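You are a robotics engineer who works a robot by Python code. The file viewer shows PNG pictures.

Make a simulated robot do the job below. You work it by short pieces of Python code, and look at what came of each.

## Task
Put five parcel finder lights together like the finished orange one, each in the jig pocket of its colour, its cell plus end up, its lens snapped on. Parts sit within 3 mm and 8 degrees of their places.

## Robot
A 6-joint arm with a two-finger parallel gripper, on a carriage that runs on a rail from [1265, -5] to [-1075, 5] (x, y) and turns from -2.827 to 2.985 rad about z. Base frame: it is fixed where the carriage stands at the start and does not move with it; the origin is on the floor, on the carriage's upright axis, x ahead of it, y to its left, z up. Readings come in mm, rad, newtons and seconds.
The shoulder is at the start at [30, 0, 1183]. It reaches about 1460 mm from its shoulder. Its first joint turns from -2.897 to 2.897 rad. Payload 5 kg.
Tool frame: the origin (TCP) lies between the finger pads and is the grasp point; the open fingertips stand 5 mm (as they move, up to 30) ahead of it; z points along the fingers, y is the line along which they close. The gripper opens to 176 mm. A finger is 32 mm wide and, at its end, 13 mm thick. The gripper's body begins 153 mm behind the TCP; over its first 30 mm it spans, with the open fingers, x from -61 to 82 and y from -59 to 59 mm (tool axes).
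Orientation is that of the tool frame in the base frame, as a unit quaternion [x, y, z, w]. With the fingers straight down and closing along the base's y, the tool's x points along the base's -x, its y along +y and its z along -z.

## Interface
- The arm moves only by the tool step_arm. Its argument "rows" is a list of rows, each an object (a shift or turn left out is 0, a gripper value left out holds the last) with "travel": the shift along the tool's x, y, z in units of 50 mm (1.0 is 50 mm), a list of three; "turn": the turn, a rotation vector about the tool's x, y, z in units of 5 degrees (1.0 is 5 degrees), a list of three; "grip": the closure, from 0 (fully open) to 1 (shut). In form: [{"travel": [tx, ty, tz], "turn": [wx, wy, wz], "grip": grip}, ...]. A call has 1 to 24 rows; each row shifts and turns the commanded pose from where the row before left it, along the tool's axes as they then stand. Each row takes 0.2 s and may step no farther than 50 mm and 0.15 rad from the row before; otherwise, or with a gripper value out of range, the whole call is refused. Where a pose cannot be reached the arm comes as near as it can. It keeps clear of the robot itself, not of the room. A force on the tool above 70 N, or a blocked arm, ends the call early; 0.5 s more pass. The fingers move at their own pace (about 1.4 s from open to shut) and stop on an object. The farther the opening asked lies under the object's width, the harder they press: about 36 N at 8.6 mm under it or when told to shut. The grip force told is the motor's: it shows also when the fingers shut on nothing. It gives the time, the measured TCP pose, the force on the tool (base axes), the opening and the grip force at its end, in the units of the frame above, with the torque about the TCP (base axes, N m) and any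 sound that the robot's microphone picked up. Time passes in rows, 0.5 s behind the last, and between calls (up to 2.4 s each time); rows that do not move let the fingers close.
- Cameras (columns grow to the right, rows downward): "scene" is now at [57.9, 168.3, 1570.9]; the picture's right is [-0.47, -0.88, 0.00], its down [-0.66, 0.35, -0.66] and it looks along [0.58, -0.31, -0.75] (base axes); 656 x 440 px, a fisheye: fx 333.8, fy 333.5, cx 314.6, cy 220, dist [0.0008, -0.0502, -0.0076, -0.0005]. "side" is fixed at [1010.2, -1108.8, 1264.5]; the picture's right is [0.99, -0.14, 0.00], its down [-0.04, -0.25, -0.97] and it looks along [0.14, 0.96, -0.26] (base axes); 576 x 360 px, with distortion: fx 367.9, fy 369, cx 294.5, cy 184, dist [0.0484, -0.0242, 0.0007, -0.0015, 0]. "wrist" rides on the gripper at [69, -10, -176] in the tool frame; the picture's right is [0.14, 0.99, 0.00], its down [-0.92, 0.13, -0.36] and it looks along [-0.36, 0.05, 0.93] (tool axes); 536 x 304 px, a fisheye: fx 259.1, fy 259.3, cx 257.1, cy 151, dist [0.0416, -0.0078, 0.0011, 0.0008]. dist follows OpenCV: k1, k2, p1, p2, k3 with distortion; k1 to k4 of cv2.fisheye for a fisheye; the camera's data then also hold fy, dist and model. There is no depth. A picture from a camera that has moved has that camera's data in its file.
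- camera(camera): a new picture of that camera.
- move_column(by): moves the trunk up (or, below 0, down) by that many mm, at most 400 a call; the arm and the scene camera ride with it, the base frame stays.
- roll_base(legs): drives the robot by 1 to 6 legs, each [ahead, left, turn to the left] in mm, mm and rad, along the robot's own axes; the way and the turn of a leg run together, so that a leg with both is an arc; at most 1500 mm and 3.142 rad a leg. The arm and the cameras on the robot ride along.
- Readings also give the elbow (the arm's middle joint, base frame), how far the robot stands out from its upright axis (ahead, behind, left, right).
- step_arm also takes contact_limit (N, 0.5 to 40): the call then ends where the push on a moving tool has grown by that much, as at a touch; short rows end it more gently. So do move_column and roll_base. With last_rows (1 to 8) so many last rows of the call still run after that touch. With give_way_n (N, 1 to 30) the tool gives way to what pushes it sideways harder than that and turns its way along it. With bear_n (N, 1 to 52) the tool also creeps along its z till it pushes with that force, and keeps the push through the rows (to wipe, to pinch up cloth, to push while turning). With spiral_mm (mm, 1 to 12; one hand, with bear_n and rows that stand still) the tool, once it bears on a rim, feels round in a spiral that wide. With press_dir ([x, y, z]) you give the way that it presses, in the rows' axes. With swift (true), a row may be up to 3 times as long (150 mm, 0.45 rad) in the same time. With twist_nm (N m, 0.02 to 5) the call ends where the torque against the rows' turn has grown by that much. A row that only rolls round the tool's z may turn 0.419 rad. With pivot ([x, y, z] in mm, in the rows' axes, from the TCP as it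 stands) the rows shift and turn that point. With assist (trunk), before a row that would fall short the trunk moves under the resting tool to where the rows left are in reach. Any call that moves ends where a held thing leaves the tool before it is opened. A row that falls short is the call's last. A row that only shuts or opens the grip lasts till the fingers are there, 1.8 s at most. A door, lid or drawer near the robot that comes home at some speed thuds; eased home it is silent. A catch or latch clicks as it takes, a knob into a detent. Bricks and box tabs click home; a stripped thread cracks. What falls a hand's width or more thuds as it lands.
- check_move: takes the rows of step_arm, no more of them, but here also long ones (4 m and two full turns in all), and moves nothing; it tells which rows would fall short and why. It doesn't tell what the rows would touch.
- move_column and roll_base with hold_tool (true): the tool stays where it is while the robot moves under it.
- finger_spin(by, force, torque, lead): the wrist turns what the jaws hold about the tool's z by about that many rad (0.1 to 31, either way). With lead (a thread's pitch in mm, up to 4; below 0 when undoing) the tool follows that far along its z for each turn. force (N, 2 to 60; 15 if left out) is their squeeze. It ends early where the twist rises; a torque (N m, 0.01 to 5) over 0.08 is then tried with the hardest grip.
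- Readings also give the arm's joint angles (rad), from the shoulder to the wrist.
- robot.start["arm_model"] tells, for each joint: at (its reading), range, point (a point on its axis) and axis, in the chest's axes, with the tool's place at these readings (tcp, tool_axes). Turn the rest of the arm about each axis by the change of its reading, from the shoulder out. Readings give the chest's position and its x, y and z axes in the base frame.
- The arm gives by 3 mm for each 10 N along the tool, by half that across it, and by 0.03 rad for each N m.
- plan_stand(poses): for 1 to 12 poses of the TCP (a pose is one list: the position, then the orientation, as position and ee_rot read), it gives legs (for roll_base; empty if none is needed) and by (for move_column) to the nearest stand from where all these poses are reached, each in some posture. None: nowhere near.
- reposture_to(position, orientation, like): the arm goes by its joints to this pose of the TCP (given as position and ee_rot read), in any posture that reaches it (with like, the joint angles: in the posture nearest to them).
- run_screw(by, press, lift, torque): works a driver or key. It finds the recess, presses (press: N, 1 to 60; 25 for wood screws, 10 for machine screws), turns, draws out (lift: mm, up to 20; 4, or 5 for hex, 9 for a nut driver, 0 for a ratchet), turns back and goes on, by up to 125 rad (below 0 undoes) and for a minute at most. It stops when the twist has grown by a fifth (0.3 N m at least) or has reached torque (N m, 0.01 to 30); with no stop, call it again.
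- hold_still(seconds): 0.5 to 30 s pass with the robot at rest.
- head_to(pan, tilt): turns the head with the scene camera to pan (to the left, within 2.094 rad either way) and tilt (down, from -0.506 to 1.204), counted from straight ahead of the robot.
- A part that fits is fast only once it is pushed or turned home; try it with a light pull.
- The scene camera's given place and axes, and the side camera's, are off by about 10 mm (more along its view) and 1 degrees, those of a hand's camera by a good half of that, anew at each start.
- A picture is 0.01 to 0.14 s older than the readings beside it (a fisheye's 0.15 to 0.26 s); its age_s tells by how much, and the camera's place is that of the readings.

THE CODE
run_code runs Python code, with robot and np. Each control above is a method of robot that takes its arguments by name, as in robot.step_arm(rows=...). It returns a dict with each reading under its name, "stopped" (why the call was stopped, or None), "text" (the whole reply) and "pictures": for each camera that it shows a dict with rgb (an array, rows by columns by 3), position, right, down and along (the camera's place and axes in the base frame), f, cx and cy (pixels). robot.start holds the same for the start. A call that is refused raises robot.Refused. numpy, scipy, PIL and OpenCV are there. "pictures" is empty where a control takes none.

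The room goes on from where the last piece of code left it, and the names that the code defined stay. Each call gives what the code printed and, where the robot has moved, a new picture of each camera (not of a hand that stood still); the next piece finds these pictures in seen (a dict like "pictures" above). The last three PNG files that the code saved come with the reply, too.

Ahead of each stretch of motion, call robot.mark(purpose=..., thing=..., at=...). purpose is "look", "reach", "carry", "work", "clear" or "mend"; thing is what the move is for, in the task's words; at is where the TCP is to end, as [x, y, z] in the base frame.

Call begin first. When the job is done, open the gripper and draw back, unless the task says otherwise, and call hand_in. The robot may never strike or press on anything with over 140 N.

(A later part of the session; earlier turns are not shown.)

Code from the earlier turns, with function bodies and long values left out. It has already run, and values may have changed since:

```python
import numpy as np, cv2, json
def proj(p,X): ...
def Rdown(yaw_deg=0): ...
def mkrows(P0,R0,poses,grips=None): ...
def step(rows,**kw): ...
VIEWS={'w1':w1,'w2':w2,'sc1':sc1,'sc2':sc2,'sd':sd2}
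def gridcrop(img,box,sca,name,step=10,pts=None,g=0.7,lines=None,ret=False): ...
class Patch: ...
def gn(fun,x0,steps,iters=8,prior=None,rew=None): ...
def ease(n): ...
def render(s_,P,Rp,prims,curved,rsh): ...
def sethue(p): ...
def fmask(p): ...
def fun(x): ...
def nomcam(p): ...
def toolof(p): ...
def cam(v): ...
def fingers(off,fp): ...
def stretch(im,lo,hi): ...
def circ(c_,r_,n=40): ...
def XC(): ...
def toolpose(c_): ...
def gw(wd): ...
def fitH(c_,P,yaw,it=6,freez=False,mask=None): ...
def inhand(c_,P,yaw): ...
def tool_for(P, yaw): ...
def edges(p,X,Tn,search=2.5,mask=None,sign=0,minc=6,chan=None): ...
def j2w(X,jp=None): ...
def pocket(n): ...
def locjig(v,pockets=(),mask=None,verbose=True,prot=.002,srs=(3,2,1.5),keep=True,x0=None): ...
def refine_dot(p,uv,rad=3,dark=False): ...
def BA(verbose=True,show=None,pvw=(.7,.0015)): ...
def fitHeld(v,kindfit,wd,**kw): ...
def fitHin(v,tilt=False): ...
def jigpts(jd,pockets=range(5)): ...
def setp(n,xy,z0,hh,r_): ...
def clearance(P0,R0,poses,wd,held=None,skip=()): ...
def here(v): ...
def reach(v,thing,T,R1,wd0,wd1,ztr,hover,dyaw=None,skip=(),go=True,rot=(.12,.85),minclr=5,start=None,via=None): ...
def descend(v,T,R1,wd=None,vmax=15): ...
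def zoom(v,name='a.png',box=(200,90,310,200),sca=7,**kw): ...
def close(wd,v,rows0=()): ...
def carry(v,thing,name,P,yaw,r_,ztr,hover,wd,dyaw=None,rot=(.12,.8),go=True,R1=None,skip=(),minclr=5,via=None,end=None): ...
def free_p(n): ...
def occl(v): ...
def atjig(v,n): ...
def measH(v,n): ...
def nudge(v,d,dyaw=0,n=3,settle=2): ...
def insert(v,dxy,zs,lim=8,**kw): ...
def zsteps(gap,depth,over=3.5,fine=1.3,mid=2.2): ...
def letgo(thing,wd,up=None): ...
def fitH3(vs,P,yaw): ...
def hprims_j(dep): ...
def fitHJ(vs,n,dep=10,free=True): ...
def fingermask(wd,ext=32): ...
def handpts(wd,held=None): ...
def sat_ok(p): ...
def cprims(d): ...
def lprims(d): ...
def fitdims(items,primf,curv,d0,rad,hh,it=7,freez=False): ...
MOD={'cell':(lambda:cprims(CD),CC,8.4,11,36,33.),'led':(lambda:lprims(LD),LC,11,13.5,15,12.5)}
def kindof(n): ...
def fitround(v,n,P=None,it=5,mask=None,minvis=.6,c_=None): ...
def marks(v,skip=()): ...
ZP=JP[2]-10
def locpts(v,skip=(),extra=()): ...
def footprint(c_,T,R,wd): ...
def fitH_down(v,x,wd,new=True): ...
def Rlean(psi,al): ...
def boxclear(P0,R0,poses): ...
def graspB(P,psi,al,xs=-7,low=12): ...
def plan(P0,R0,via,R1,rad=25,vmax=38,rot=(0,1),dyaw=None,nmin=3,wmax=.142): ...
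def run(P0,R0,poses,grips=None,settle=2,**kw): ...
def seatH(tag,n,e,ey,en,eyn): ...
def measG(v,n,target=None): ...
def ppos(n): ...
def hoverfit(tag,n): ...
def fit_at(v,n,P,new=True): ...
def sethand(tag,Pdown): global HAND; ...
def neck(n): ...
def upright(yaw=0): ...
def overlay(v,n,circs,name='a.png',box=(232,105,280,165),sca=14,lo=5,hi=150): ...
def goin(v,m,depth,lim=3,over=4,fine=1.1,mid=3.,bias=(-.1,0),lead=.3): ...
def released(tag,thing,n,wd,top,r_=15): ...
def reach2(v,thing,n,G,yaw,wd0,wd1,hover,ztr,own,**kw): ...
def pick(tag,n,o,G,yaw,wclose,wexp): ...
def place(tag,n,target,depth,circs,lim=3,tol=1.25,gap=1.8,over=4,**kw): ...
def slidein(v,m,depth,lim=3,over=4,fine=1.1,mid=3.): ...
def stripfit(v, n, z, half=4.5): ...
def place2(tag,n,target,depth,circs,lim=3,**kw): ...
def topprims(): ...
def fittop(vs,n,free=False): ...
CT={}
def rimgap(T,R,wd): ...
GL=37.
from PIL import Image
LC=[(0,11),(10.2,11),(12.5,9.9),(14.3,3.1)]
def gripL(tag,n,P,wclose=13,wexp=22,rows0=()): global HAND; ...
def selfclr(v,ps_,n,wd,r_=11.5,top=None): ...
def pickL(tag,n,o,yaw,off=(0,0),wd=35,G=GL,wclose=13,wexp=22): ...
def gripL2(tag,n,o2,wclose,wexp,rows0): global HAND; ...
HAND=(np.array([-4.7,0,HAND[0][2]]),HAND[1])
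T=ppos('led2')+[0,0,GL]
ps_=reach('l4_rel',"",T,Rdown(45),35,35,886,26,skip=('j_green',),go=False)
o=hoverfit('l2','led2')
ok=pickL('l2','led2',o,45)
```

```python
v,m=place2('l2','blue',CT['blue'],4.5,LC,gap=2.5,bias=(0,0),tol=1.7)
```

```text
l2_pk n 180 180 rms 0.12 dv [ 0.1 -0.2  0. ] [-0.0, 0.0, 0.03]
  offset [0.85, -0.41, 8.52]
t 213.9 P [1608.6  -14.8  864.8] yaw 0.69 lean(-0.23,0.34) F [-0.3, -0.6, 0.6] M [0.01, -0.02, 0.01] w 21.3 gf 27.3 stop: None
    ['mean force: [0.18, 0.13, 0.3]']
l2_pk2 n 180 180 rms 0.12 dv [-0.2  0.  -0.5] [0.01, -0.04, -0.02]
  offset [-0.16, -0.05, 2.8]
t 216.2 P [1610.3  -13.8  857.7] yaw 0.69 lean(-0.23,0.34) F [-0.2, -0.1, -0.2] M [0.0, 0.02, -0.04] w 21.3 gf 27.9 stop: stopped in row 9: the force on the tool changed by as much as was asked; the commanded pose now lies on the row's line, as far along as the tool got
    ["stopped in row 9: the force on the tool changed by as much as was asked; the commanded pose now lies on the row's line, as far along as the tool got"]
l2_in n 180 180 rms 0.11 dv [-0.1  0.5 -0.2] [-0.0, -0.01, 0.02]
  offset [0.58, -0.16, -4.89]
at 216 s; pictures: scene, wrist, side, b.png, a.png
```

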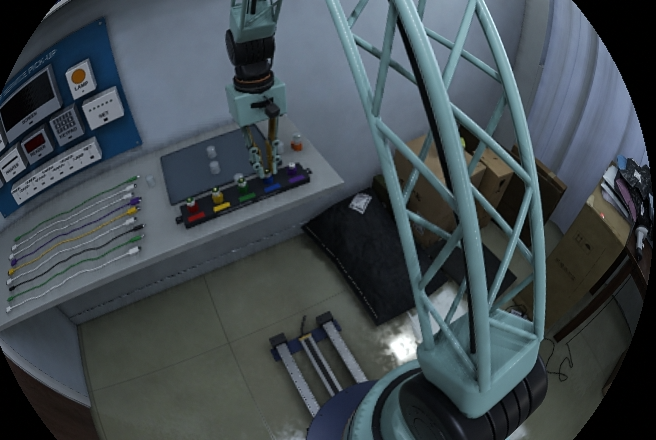

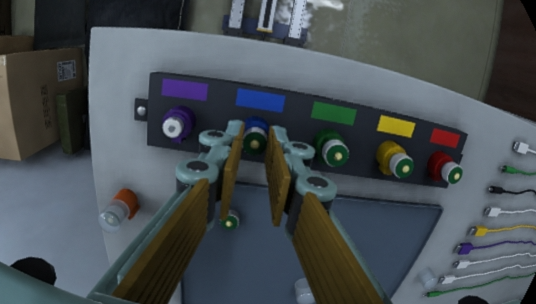

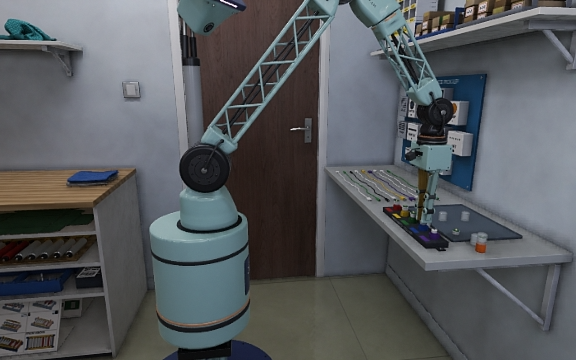

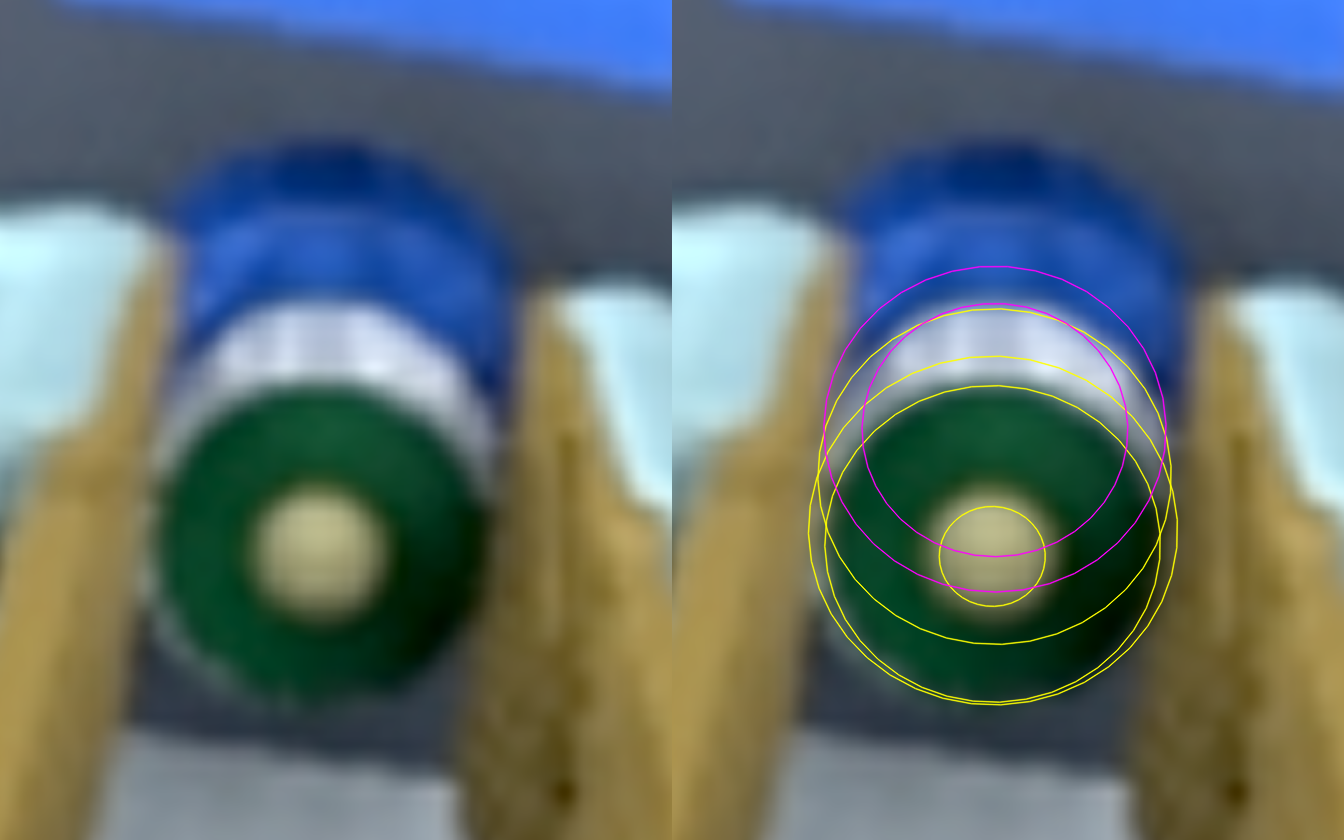

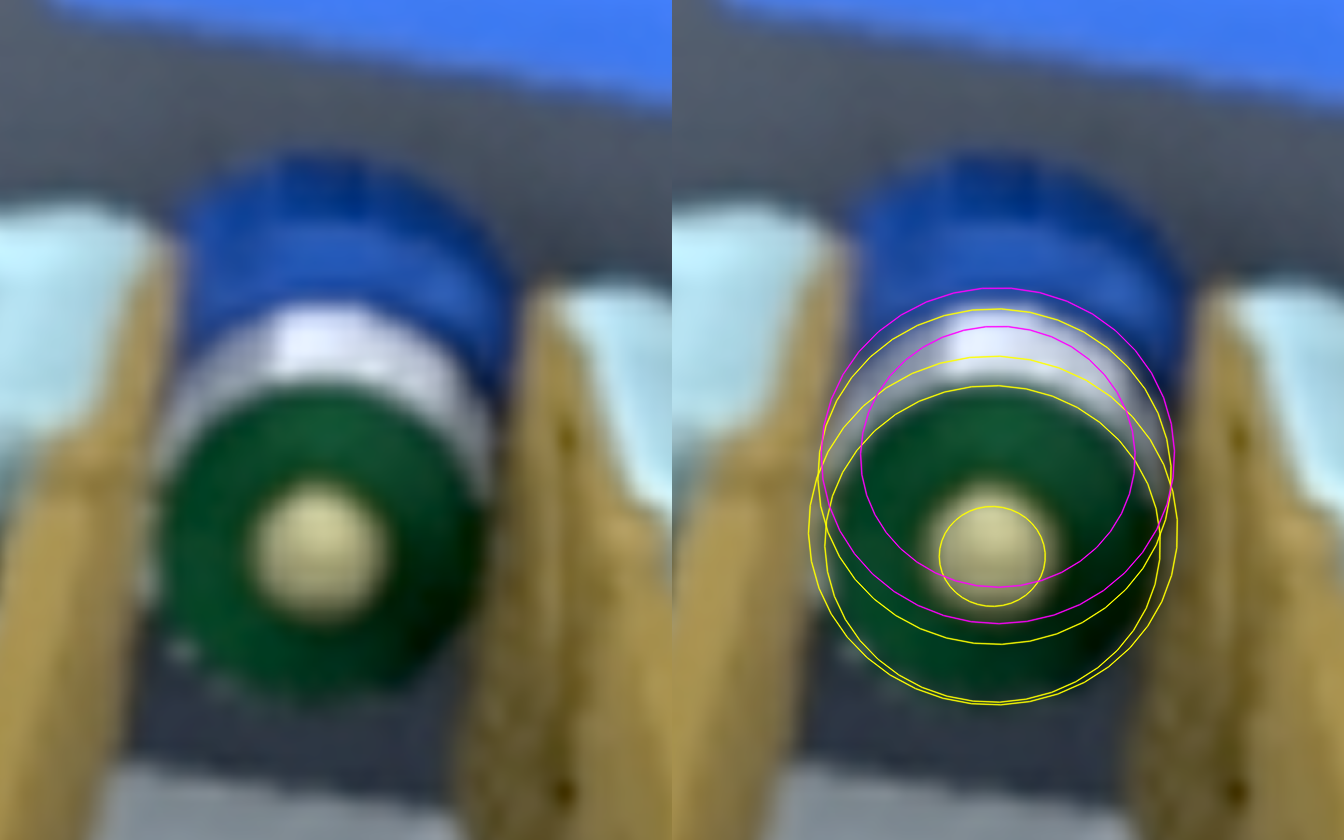

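```python
released('l2',"LED module on the blue light",'blue',35,ZP+51)
zoom('l2_rel','b.png',box=(220,110,360,185),sca=8)
T=ppos('led1')+[0,0,GL]
ps_=reach('l2_rel',"",T,Rdown(0),35,35,886,26,skip=('j_blue',),go=False)
assert selfclr('l2_rel',ps_,'blue',35)>3
r=reach('l2_rel',"LED module for the purple light",T,Rdown(0),35,35,886,26,skip=('j_blue',))
o=hoverfit('l1','led1')
```

```text
t 216.8 P [1610.3  -13.8  857.7] yaw 0.69 lean(-0.23,0.34) F [-0.1, 0.1, 0.8] M [0.01, 0.02, 0.01] w 35.5 gf 0.0 stop: None
    ['mean force: [0.07, -0.32, 0.01]']
l2_rel n 180 180 rms 0.12 dv [-0.1  0.6 -0.2] [-0.0, -0.01, 0.02]
  clearance [('led1', np.float64(17.3)), ('j_green', np.float64(21.8)), ('j_purple', np.float64(26.5)), ('lens1', np.float64(31.9))]
  rows 6
  clearance [('j_blue', np.float64(5.9)), ('wall', np.float64(200.0))]
  clearance [('led1', np.float64(17.3)), ('j_green', np.float64(21.8)), ('j_purple', np.float64(26.5)), ('lens1', np.float64(31.9))]
  rows 6
t 218.6 P [1725.9  -24.9  844.2] yaw -0.34 lean(-0.34,0.12) F [-0.6, 0.1, 0.7] M [0.03, 0.01, -0.02] w 35.5 gf 0.1 stop: None
    ['mean force: [0.45, 0.55, -0.3]']
  err vs aim [1.9 1.8 0.2] [0.11, 0.34, -0.34]
  loc l1_hover [] res [] tool [1725.2  -25.1  844. ]
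   led1 [1724.4  -26.6  781. ] moved [0.4 0. ] rms 4.4 tool [1725.2  -25.1  844. ]
at 219 s; pictures: scene, wrist, side, b.png, a.png
```

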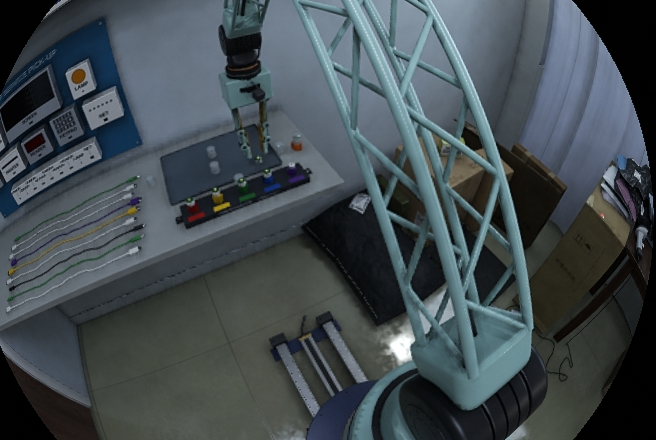

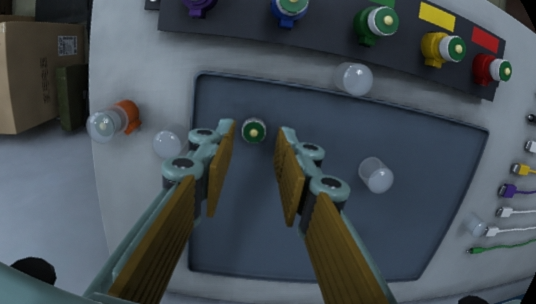

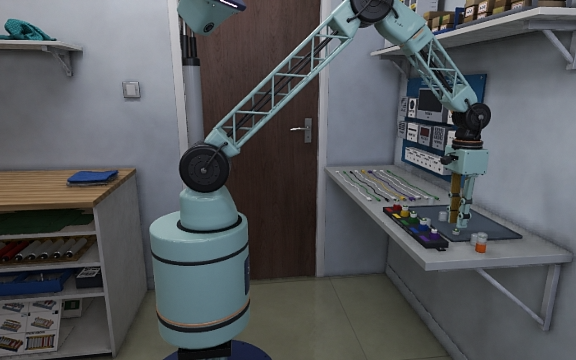

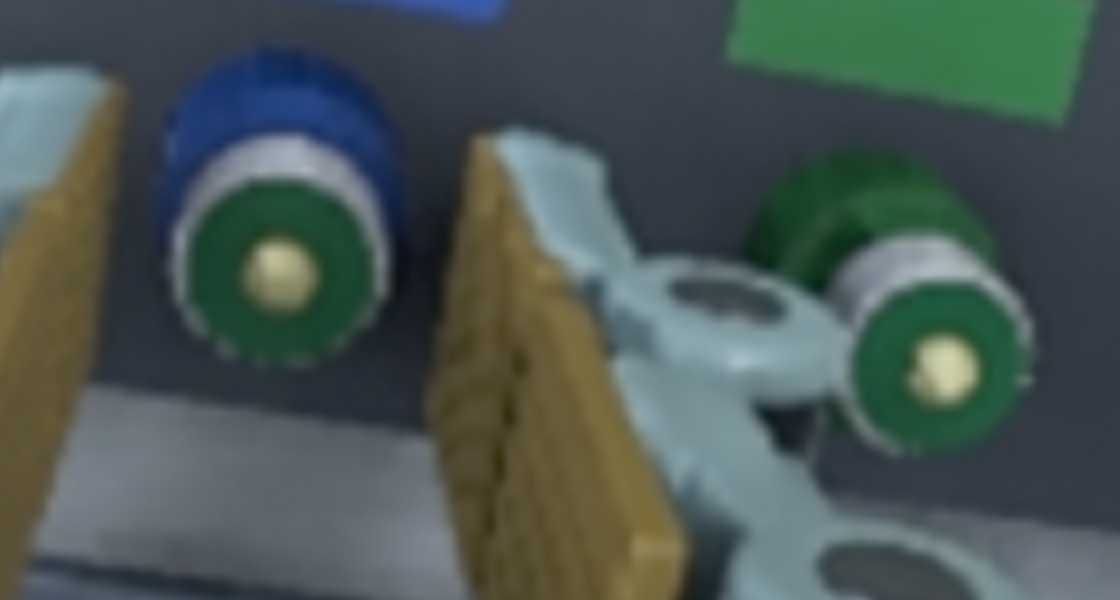

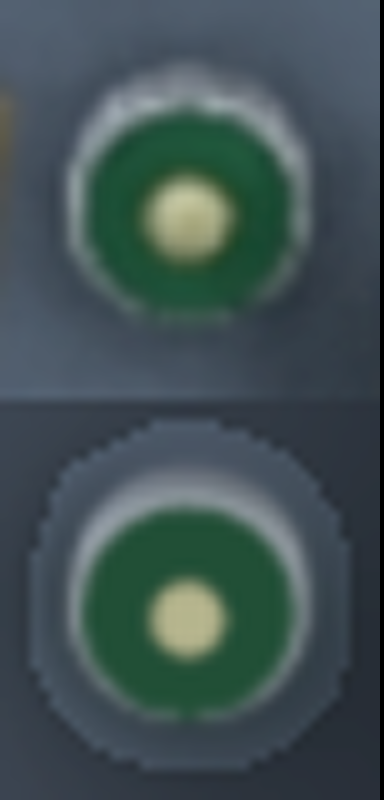

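```python
ok=pickL('l1','led1',o,0);print(ok,HAND[0])
if ok:
    r=carry('l1_grip',"LED module onto the purple light's cell",'led1',CT['purple'],0,11,888,9,22,R1=upright(),end=4.5,skip=('j_purple',))
    m=measG('l1_pk','purple',CT['purple']);overlay('l1_pk','purple',LC,'b.png')
```

```text
rim gap 27.2
  clearance [('lens1', np.float64(18.5)), ('lens2', np.float64(42.6)), ('orange', np.float64(67.7)), ('lens3', np.float64(70.9))]
t 220.6 P [1722.5  -25.8  819. ] yaw 0.11 lean(-0.11,0.11) F [0.2, 0.3, 0.6] M [-0.01, -0.02, -0.01] w 35.5 gf 0.2 stop: None
  err vs aim [-1.9  0.8  1. ] [0.11, 0.11, 0.11]
  loc l1_down [] res [] tool [1723.   -26.9  819.5]
   l1_down [1725.1  -25.4  781. ] rms 4.1 in tool [-2.13, 1.41, 38.46]
t 221.9 P [1721.8  -27.   818.2] yaw -0.00 lean(0.00,-0.11) F [1.0, 0.3, 0.4] M [-0.01, 0.01, 0.0] w 21.9 gf 31.2 stop: None
    ['mean force: [-0.08, 0.02, 0.03]']
  loc l1_grip [] res [] tool [1720.7  -26.9  818.7]
  HAND [-4.41, 0.0, 37.66]
  strip x -3.17 rms 3.3 (HAND -4.41)
True [-3.5  0.  37.7]
  clearance [('lens1', np.float64(24.7)), ('j_blue', np.float64(26.7)), ('lens2', np.float64(44.6)), ('orange', np.float64(73.1))]
  rows 7
t 224.0 P [1610.7  -86.4  868.1] yaw -0.00 lean(0.00,-0.11) F [0.0, -0.3, 0.4] M [0.0, 0.01, -0.01] w 21.9 gf 31.5 stop: None
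    ['mean force: [0.08, -0.19, -0.24]']
  err vs aim [ 4.3  0.6 -2.9] [-0.11, 0.04, -0.0]
l1_pk n 180 180 rms 0.11 dv [ 0.3 -0.  -0.2] [0.01, -0.03, -0.04]
  offset [3.06, 0.03, 5.85]
at 224 s; pictures: scene, wrist, side, a.png, b.png
```

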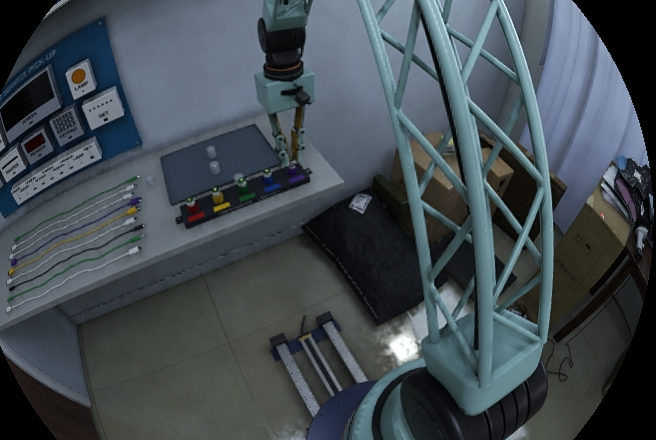

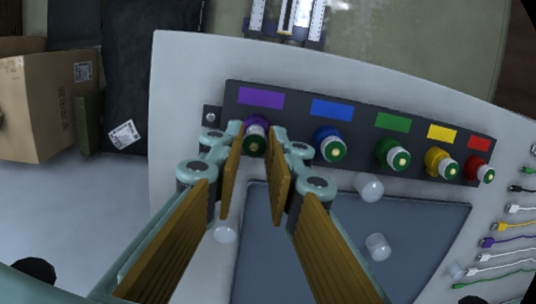

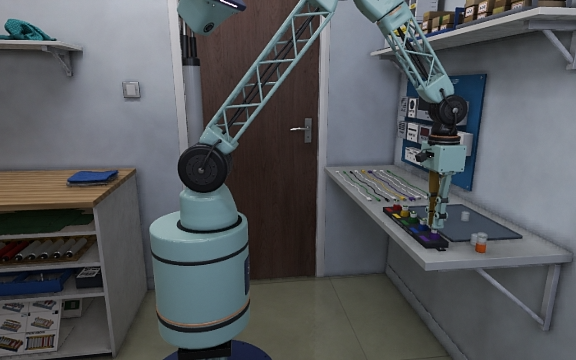

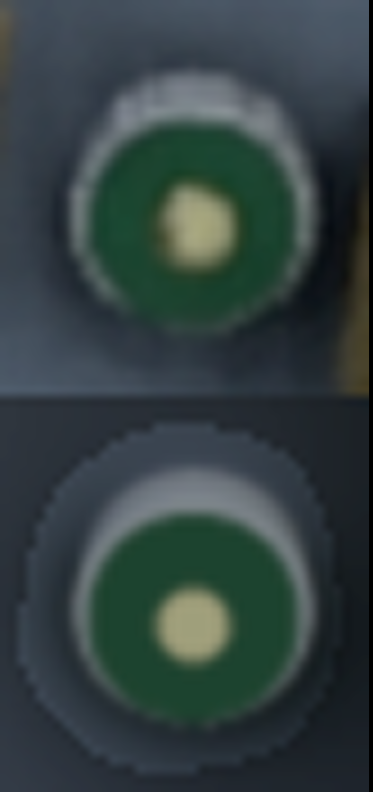

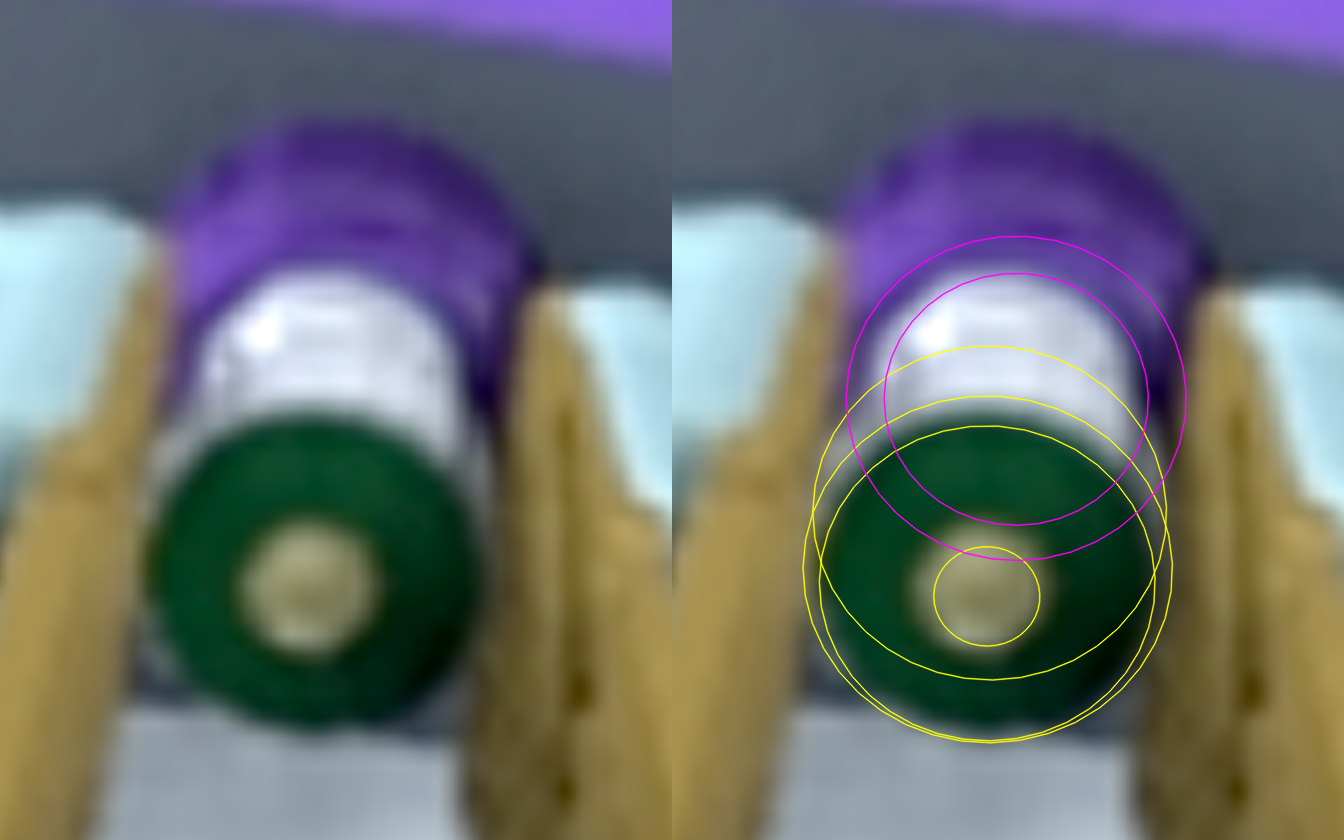

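```python
HAND=(np.array([-3.15,0,HAND[0][2]]),HAND[1])
v,m=place2('l1','purple',CT['purple'],4.5,LC,gap=2.5,bias=(0,0),tol=1.7)
```

```text
l1_pk n 180 180 rms 0.11 dv [ 0.3 -0.  -0.2] [0.01, -0.03, -0.04]
  offset [2.67, 0.03, 5.85]
t 225.1 P [1606.8  -86.1  866.3] yaw -0.00 lean(0.00,-0.11) F [-0.2, -0.2, 0.3] M [-0.02, 0.02, -0.02] w 21.9 gf 31.2 stop: None
    ['mean force: [-0.18, 0.35, 0.18]']
l1_pk2 n 180 180 rms 0.12 dv [ 0.2 -0.5 -0.9] [0.01, -0.03, -0.01]
  offset [-0.92, 0.94, 3.31]
t 227.6 P [1607.2  -89.2  859.3] yaw -0.00 lean(0.00,0.00) F [-0.4, 0.8, -0.2] M [0.03, -0.05, -0.03] w 21.9 gf 31.3 stop: stopped in row 10: the force on the tool changed by as much as was asked; the commanded pose now lies on the row's line, as far along as the tool got
    ["stopped in row 10: the force on the tool changed by as much as was asked; the commanded pose now lies on the row's line, as far along as the tool got"]
l1_in n 180 180 rms 0.12 dv [-1.4 -1.   0.1] [0.01, -0.03, -0.01]
  offset [-0.04, -1.24, -2.56]
at 228 s; pictures: scene, wrist, side, b.png, a.png
```

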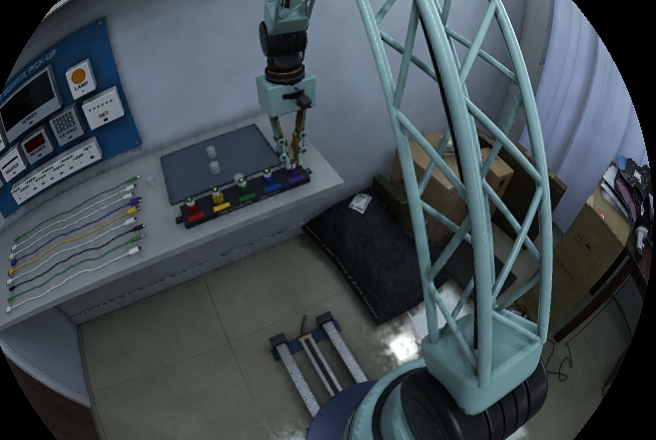

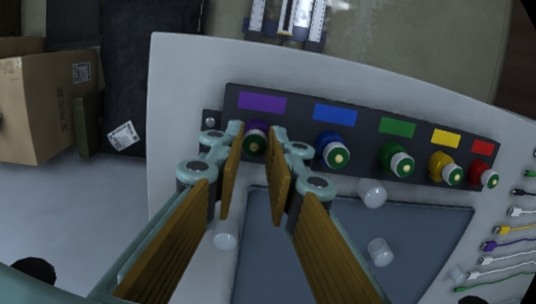

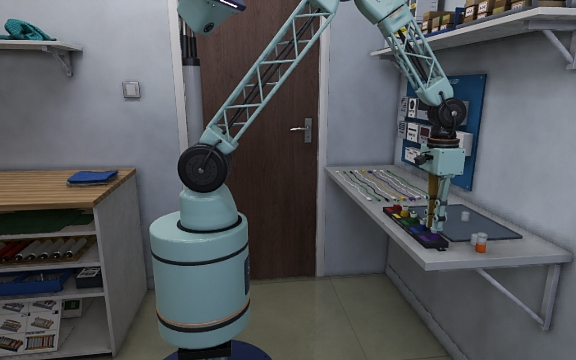

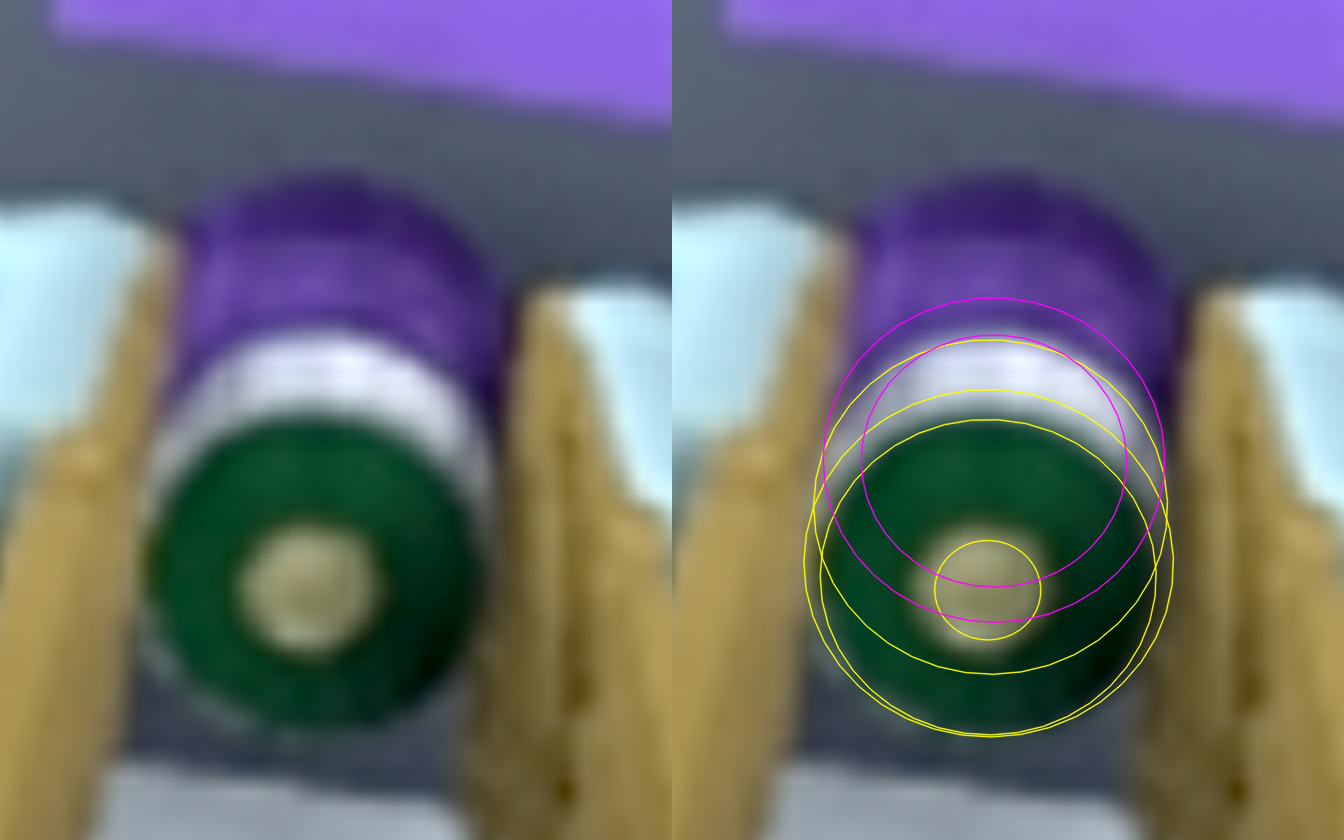

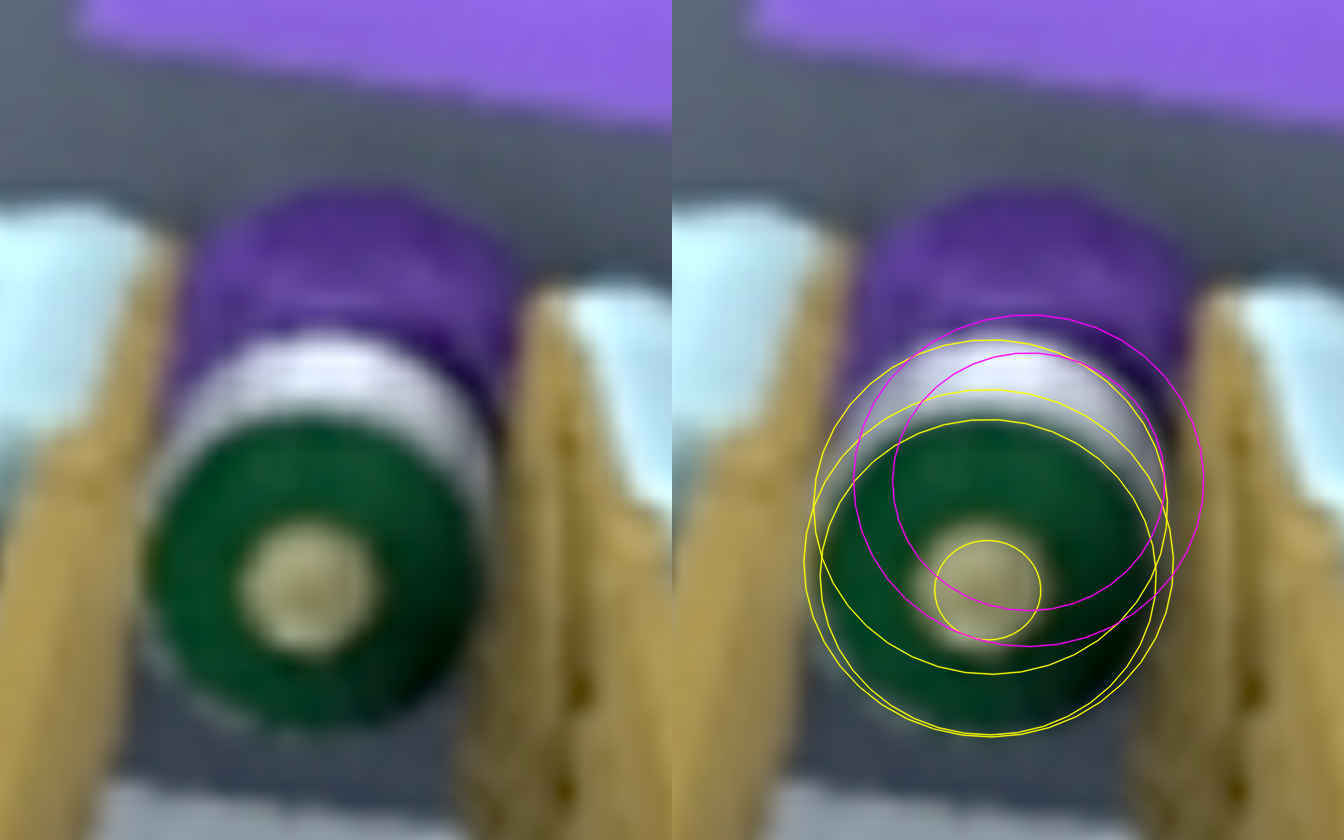

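```python
P0,R0=here('l1_in');d=np.array([0,1.7,0])
poses=[(P0+d*.6,R0),(P0+d-[0,0,.3],R0)]+[(P0+d-[0,0,z],R0) for z in np.arange(1,7,.8)]
step(mkrows(P0,R0,poses),contact_limit=4)
v='l1_in2';m=measG(v,'purple',CT['purple']);overlay(v,'purple',LC)
```

```text
t 230.1 P [1608.4  -85.4  856.1] yaw -0.00 lean(0.00,-0.11) F [-0.4, 0.3, -0.1] M [-0.02, -0.01, 0.05] w 21.9 gf 31.0 stop: stopped in row 10: the force on the tool changed by as much as was asked; the commanded pose now lies on the row's line, as far along as the tool got
    ["stopped in row 10: the force on the tool changed by as much as was asked; the commanded pose now lies on the row's line, as far along as the tool got"]
l1_in2 n 180 180 rms 0.11 dv [-0.3 -0.  -0.8] [0.0, -0.02, 0.08]
  offset [0.38, 0.55, -6.59]
at 230 s; pictures: scene, wrist, side, a.png
```

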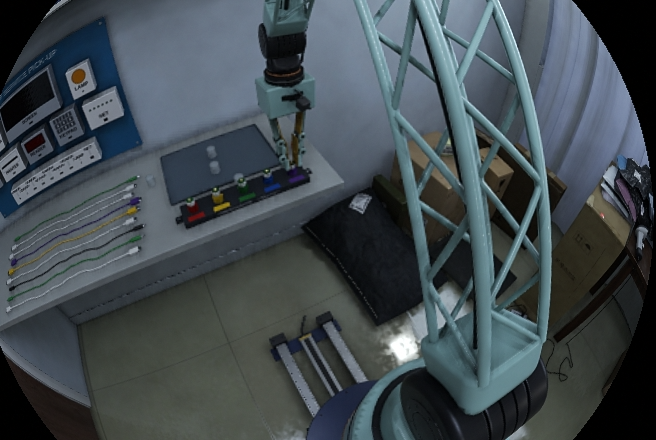

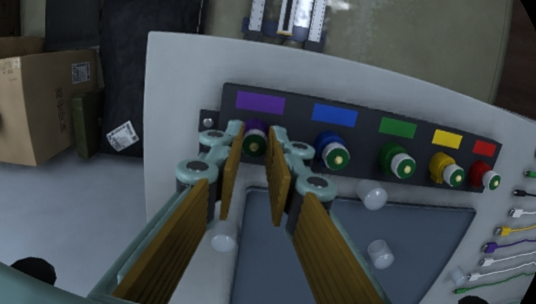

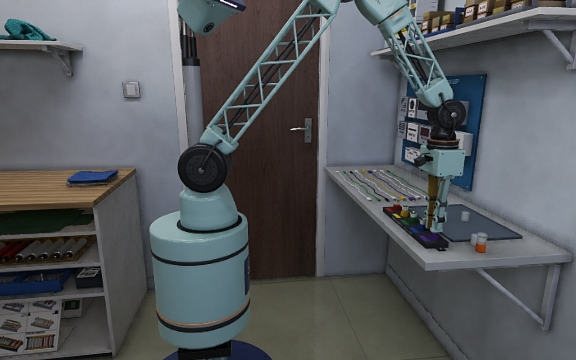

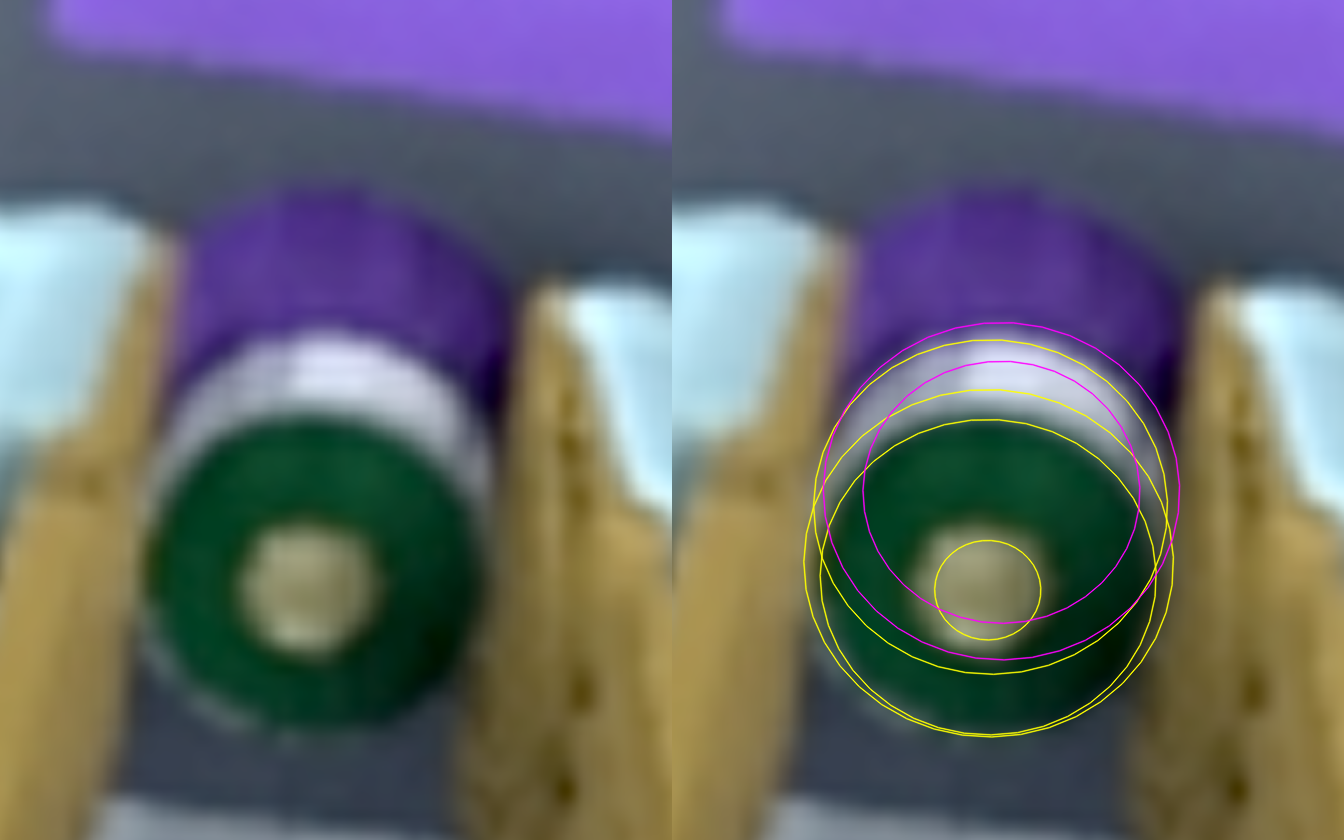

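```python
released('l1',"LED module on the purple light",'purple',40,ZP+51)
pr=MOD['led'][0]()
def fitLEDj(n,vs,z0=None):
    P=CT[n]-[0,0,5.5];ps=[]
    for v in vs:
        c_=cam(v);uv=proj(c_,[P])[0]
        if not(15<uv[0]<520 and 15<uv[1]<290): continue
        mask=cv2.dilate(fingermask(VIEWS[v]['gw']).astype(np.uint8),np.ones((3,3)))>0
        p0=Patch(c_,P+[0,0,10],10.3,5);p=Patch(c_,P+[0,0,10],10.3,5,mask)
        if p.m.sum()>.8*p0.m.sum(): ps.append(p)
    x,sg,rms=gn(lambda y:np.concatenate([p.render(y,np.eye(3),pr,{1},11) for p in ps]),P,[.3,.3,.5],7,rew=lambda:[p.reweight() for p in ps])
    return x,sg,rms,ps
seq=['l3_rel','l5_pk','l5_pk2','l5_in','l5_rel','l4_pk','l4_pk2','l4_in2','l4_rel','l2_pk','l2_in','l2_rel','l1_pk','l1_in','l1_in2','l1_rel']
LJ={}
for n,st in [('red','l3_rel'),('yellow','l5_rel'),('green','l4_rel'),('blue','l2_rel')]:
    x,sg,rms,ps=fitLEDj(n,seq[seq.index(st):]);LJ[n]=x;print(n,x,'rel CT',(x-CT[n]).round(2).tolist(),'above base %.2f'%(x[2]-ZP),sg.round(2).tolist(),'%.1f'%rms,len(ps))
```

```text
t 230.8 P [1608.4  -85.5  856.1] yaw -0.00 lean(0.00,-0.11) F [0.2, 0.4, -0.1] M [0.02, 0.02, -0.03] w 39.7 gf 0.2 stop: None
    ['mean force: [0.26, 0.1, -0.03]']
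l1_rel n 180 180 rms 0.11 dv [-0.3 -0.  -0.9] [0.0, -0.02, 0.09]
red [1611.5  203.2  819.6] rel CT [0.1, 0.14, -4.71] above base 34.19 [0.01, 0.02, 0.02] 6.4 16
yellow [1612.1  130.9  819.8] rel CT [0.25, 0.3, -4.56] above base 34.34 [0.01, 0.02, 0.02] 4.7 8
green [1610.5   58.4  819.6] rel CT [0.46, -0.53, -4.77] above base 34.13 [0.01, 0.02, 0.03] 4.7 7
blue [1610.8  -14.   819.8] rel CT [0.66, -0.1, -4.54] above base 34.36 [0.02, 0.02, 0.06] 5.1 4
at 231 s; pictures: scene, wrist, side
```

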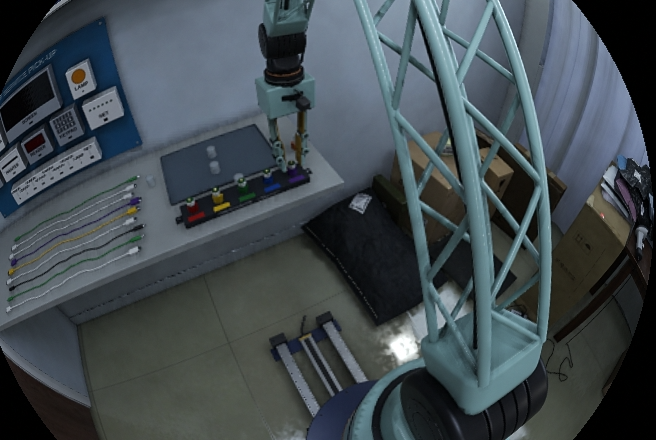

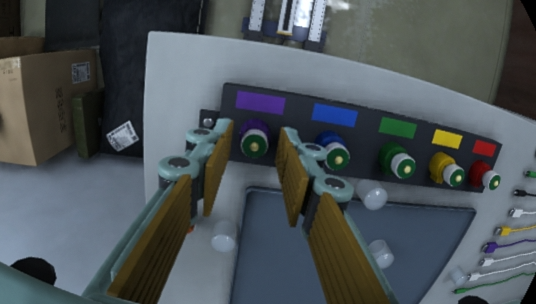

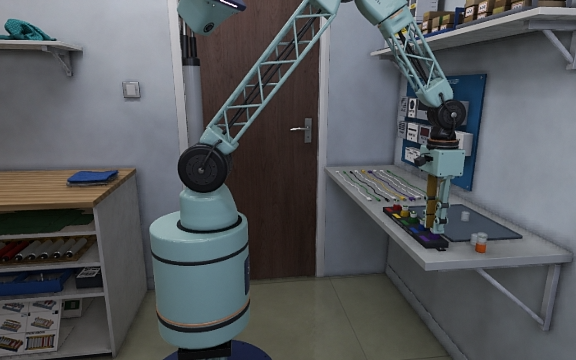

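```python
for n,v in [('red','l3_rel'),('yellow','l5_rel'),('green','l4_rel'),('blue','l2_rel'),('purple','l1_rel')]:
    x,sg,rms,ps=fitLEDj(n,[v]);print(n,x,'above base %.2f'%(x[2]-ZP),sg.round(2).tolist(),'%.1f'%rms)
def lenscrops(n,vs,name,sca=9,half=22,P=None):
    out=[]
    for v in vs:
        uv=proj(cam(v),[(ppos(n) if P is None else P)+[0,0,14]])[0];x0,y0=int(uv[0])-half,int(uv[1])-half
        im=VIEWS[v]['f32'];c=im[max(y0,0):y0+2*half,max(x0,0):x0+2*half];lo,hi=np.percentile(c,1),np.percentile(c,99.7)
        out.append(gridcrop(stretch(im,lo,hi),(x0,y0,x0+2*half,y0+2*half),sca,None,g=None,ret=True))
    rows=[np.hstack(out[i:i+4]+[np.zeros_like(out[0])]*(4-len(out[i:i+4]))) for i in range(0,len(out),4)]
    Image.fromarray(np.vstack(rows)).save(name)
lenscrops('lens3',['l3_grip','l3_hover','l5_hover','l5_down','l5_in','l4_in2','l1_hover','l1_down'],'a.png')
lenscrops('lens2',['l3_grip','l3_hover','l3_in','l2_hover','l2_down','l1_in','l1_hover','l1_down'],'b.png')
lenscrops('orange',['l1_hover','l1_down','l2_in','l4_in2','l5_in','p_down','p_hover','b_hover'],'c.png',P=ppos('orange')+[0,0,14],half=32,sca=6)
```

```text
red [1611.6  203.1  818.8] above base 33.33 [0.06, 0.02, 0.17] 4.8
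yellow [1612.3  130.9  819.2] above base 33.76 [0.06, 0.02, 0.17] 4.8
green [1611.    58.4  818.2] above base 32.76 [0.06, 0.02, 0.15] 4.2
blue [1610.7  -14.   819.7] above base 34.26 [0.07, 0.02, 0.21] 4.9
purple [1610.2  -86.5  819.2] above base 33.73 [0.07, 0.02, 0.18] 4.0
at 231 s; pictures: a.png, b.png, c.png
```

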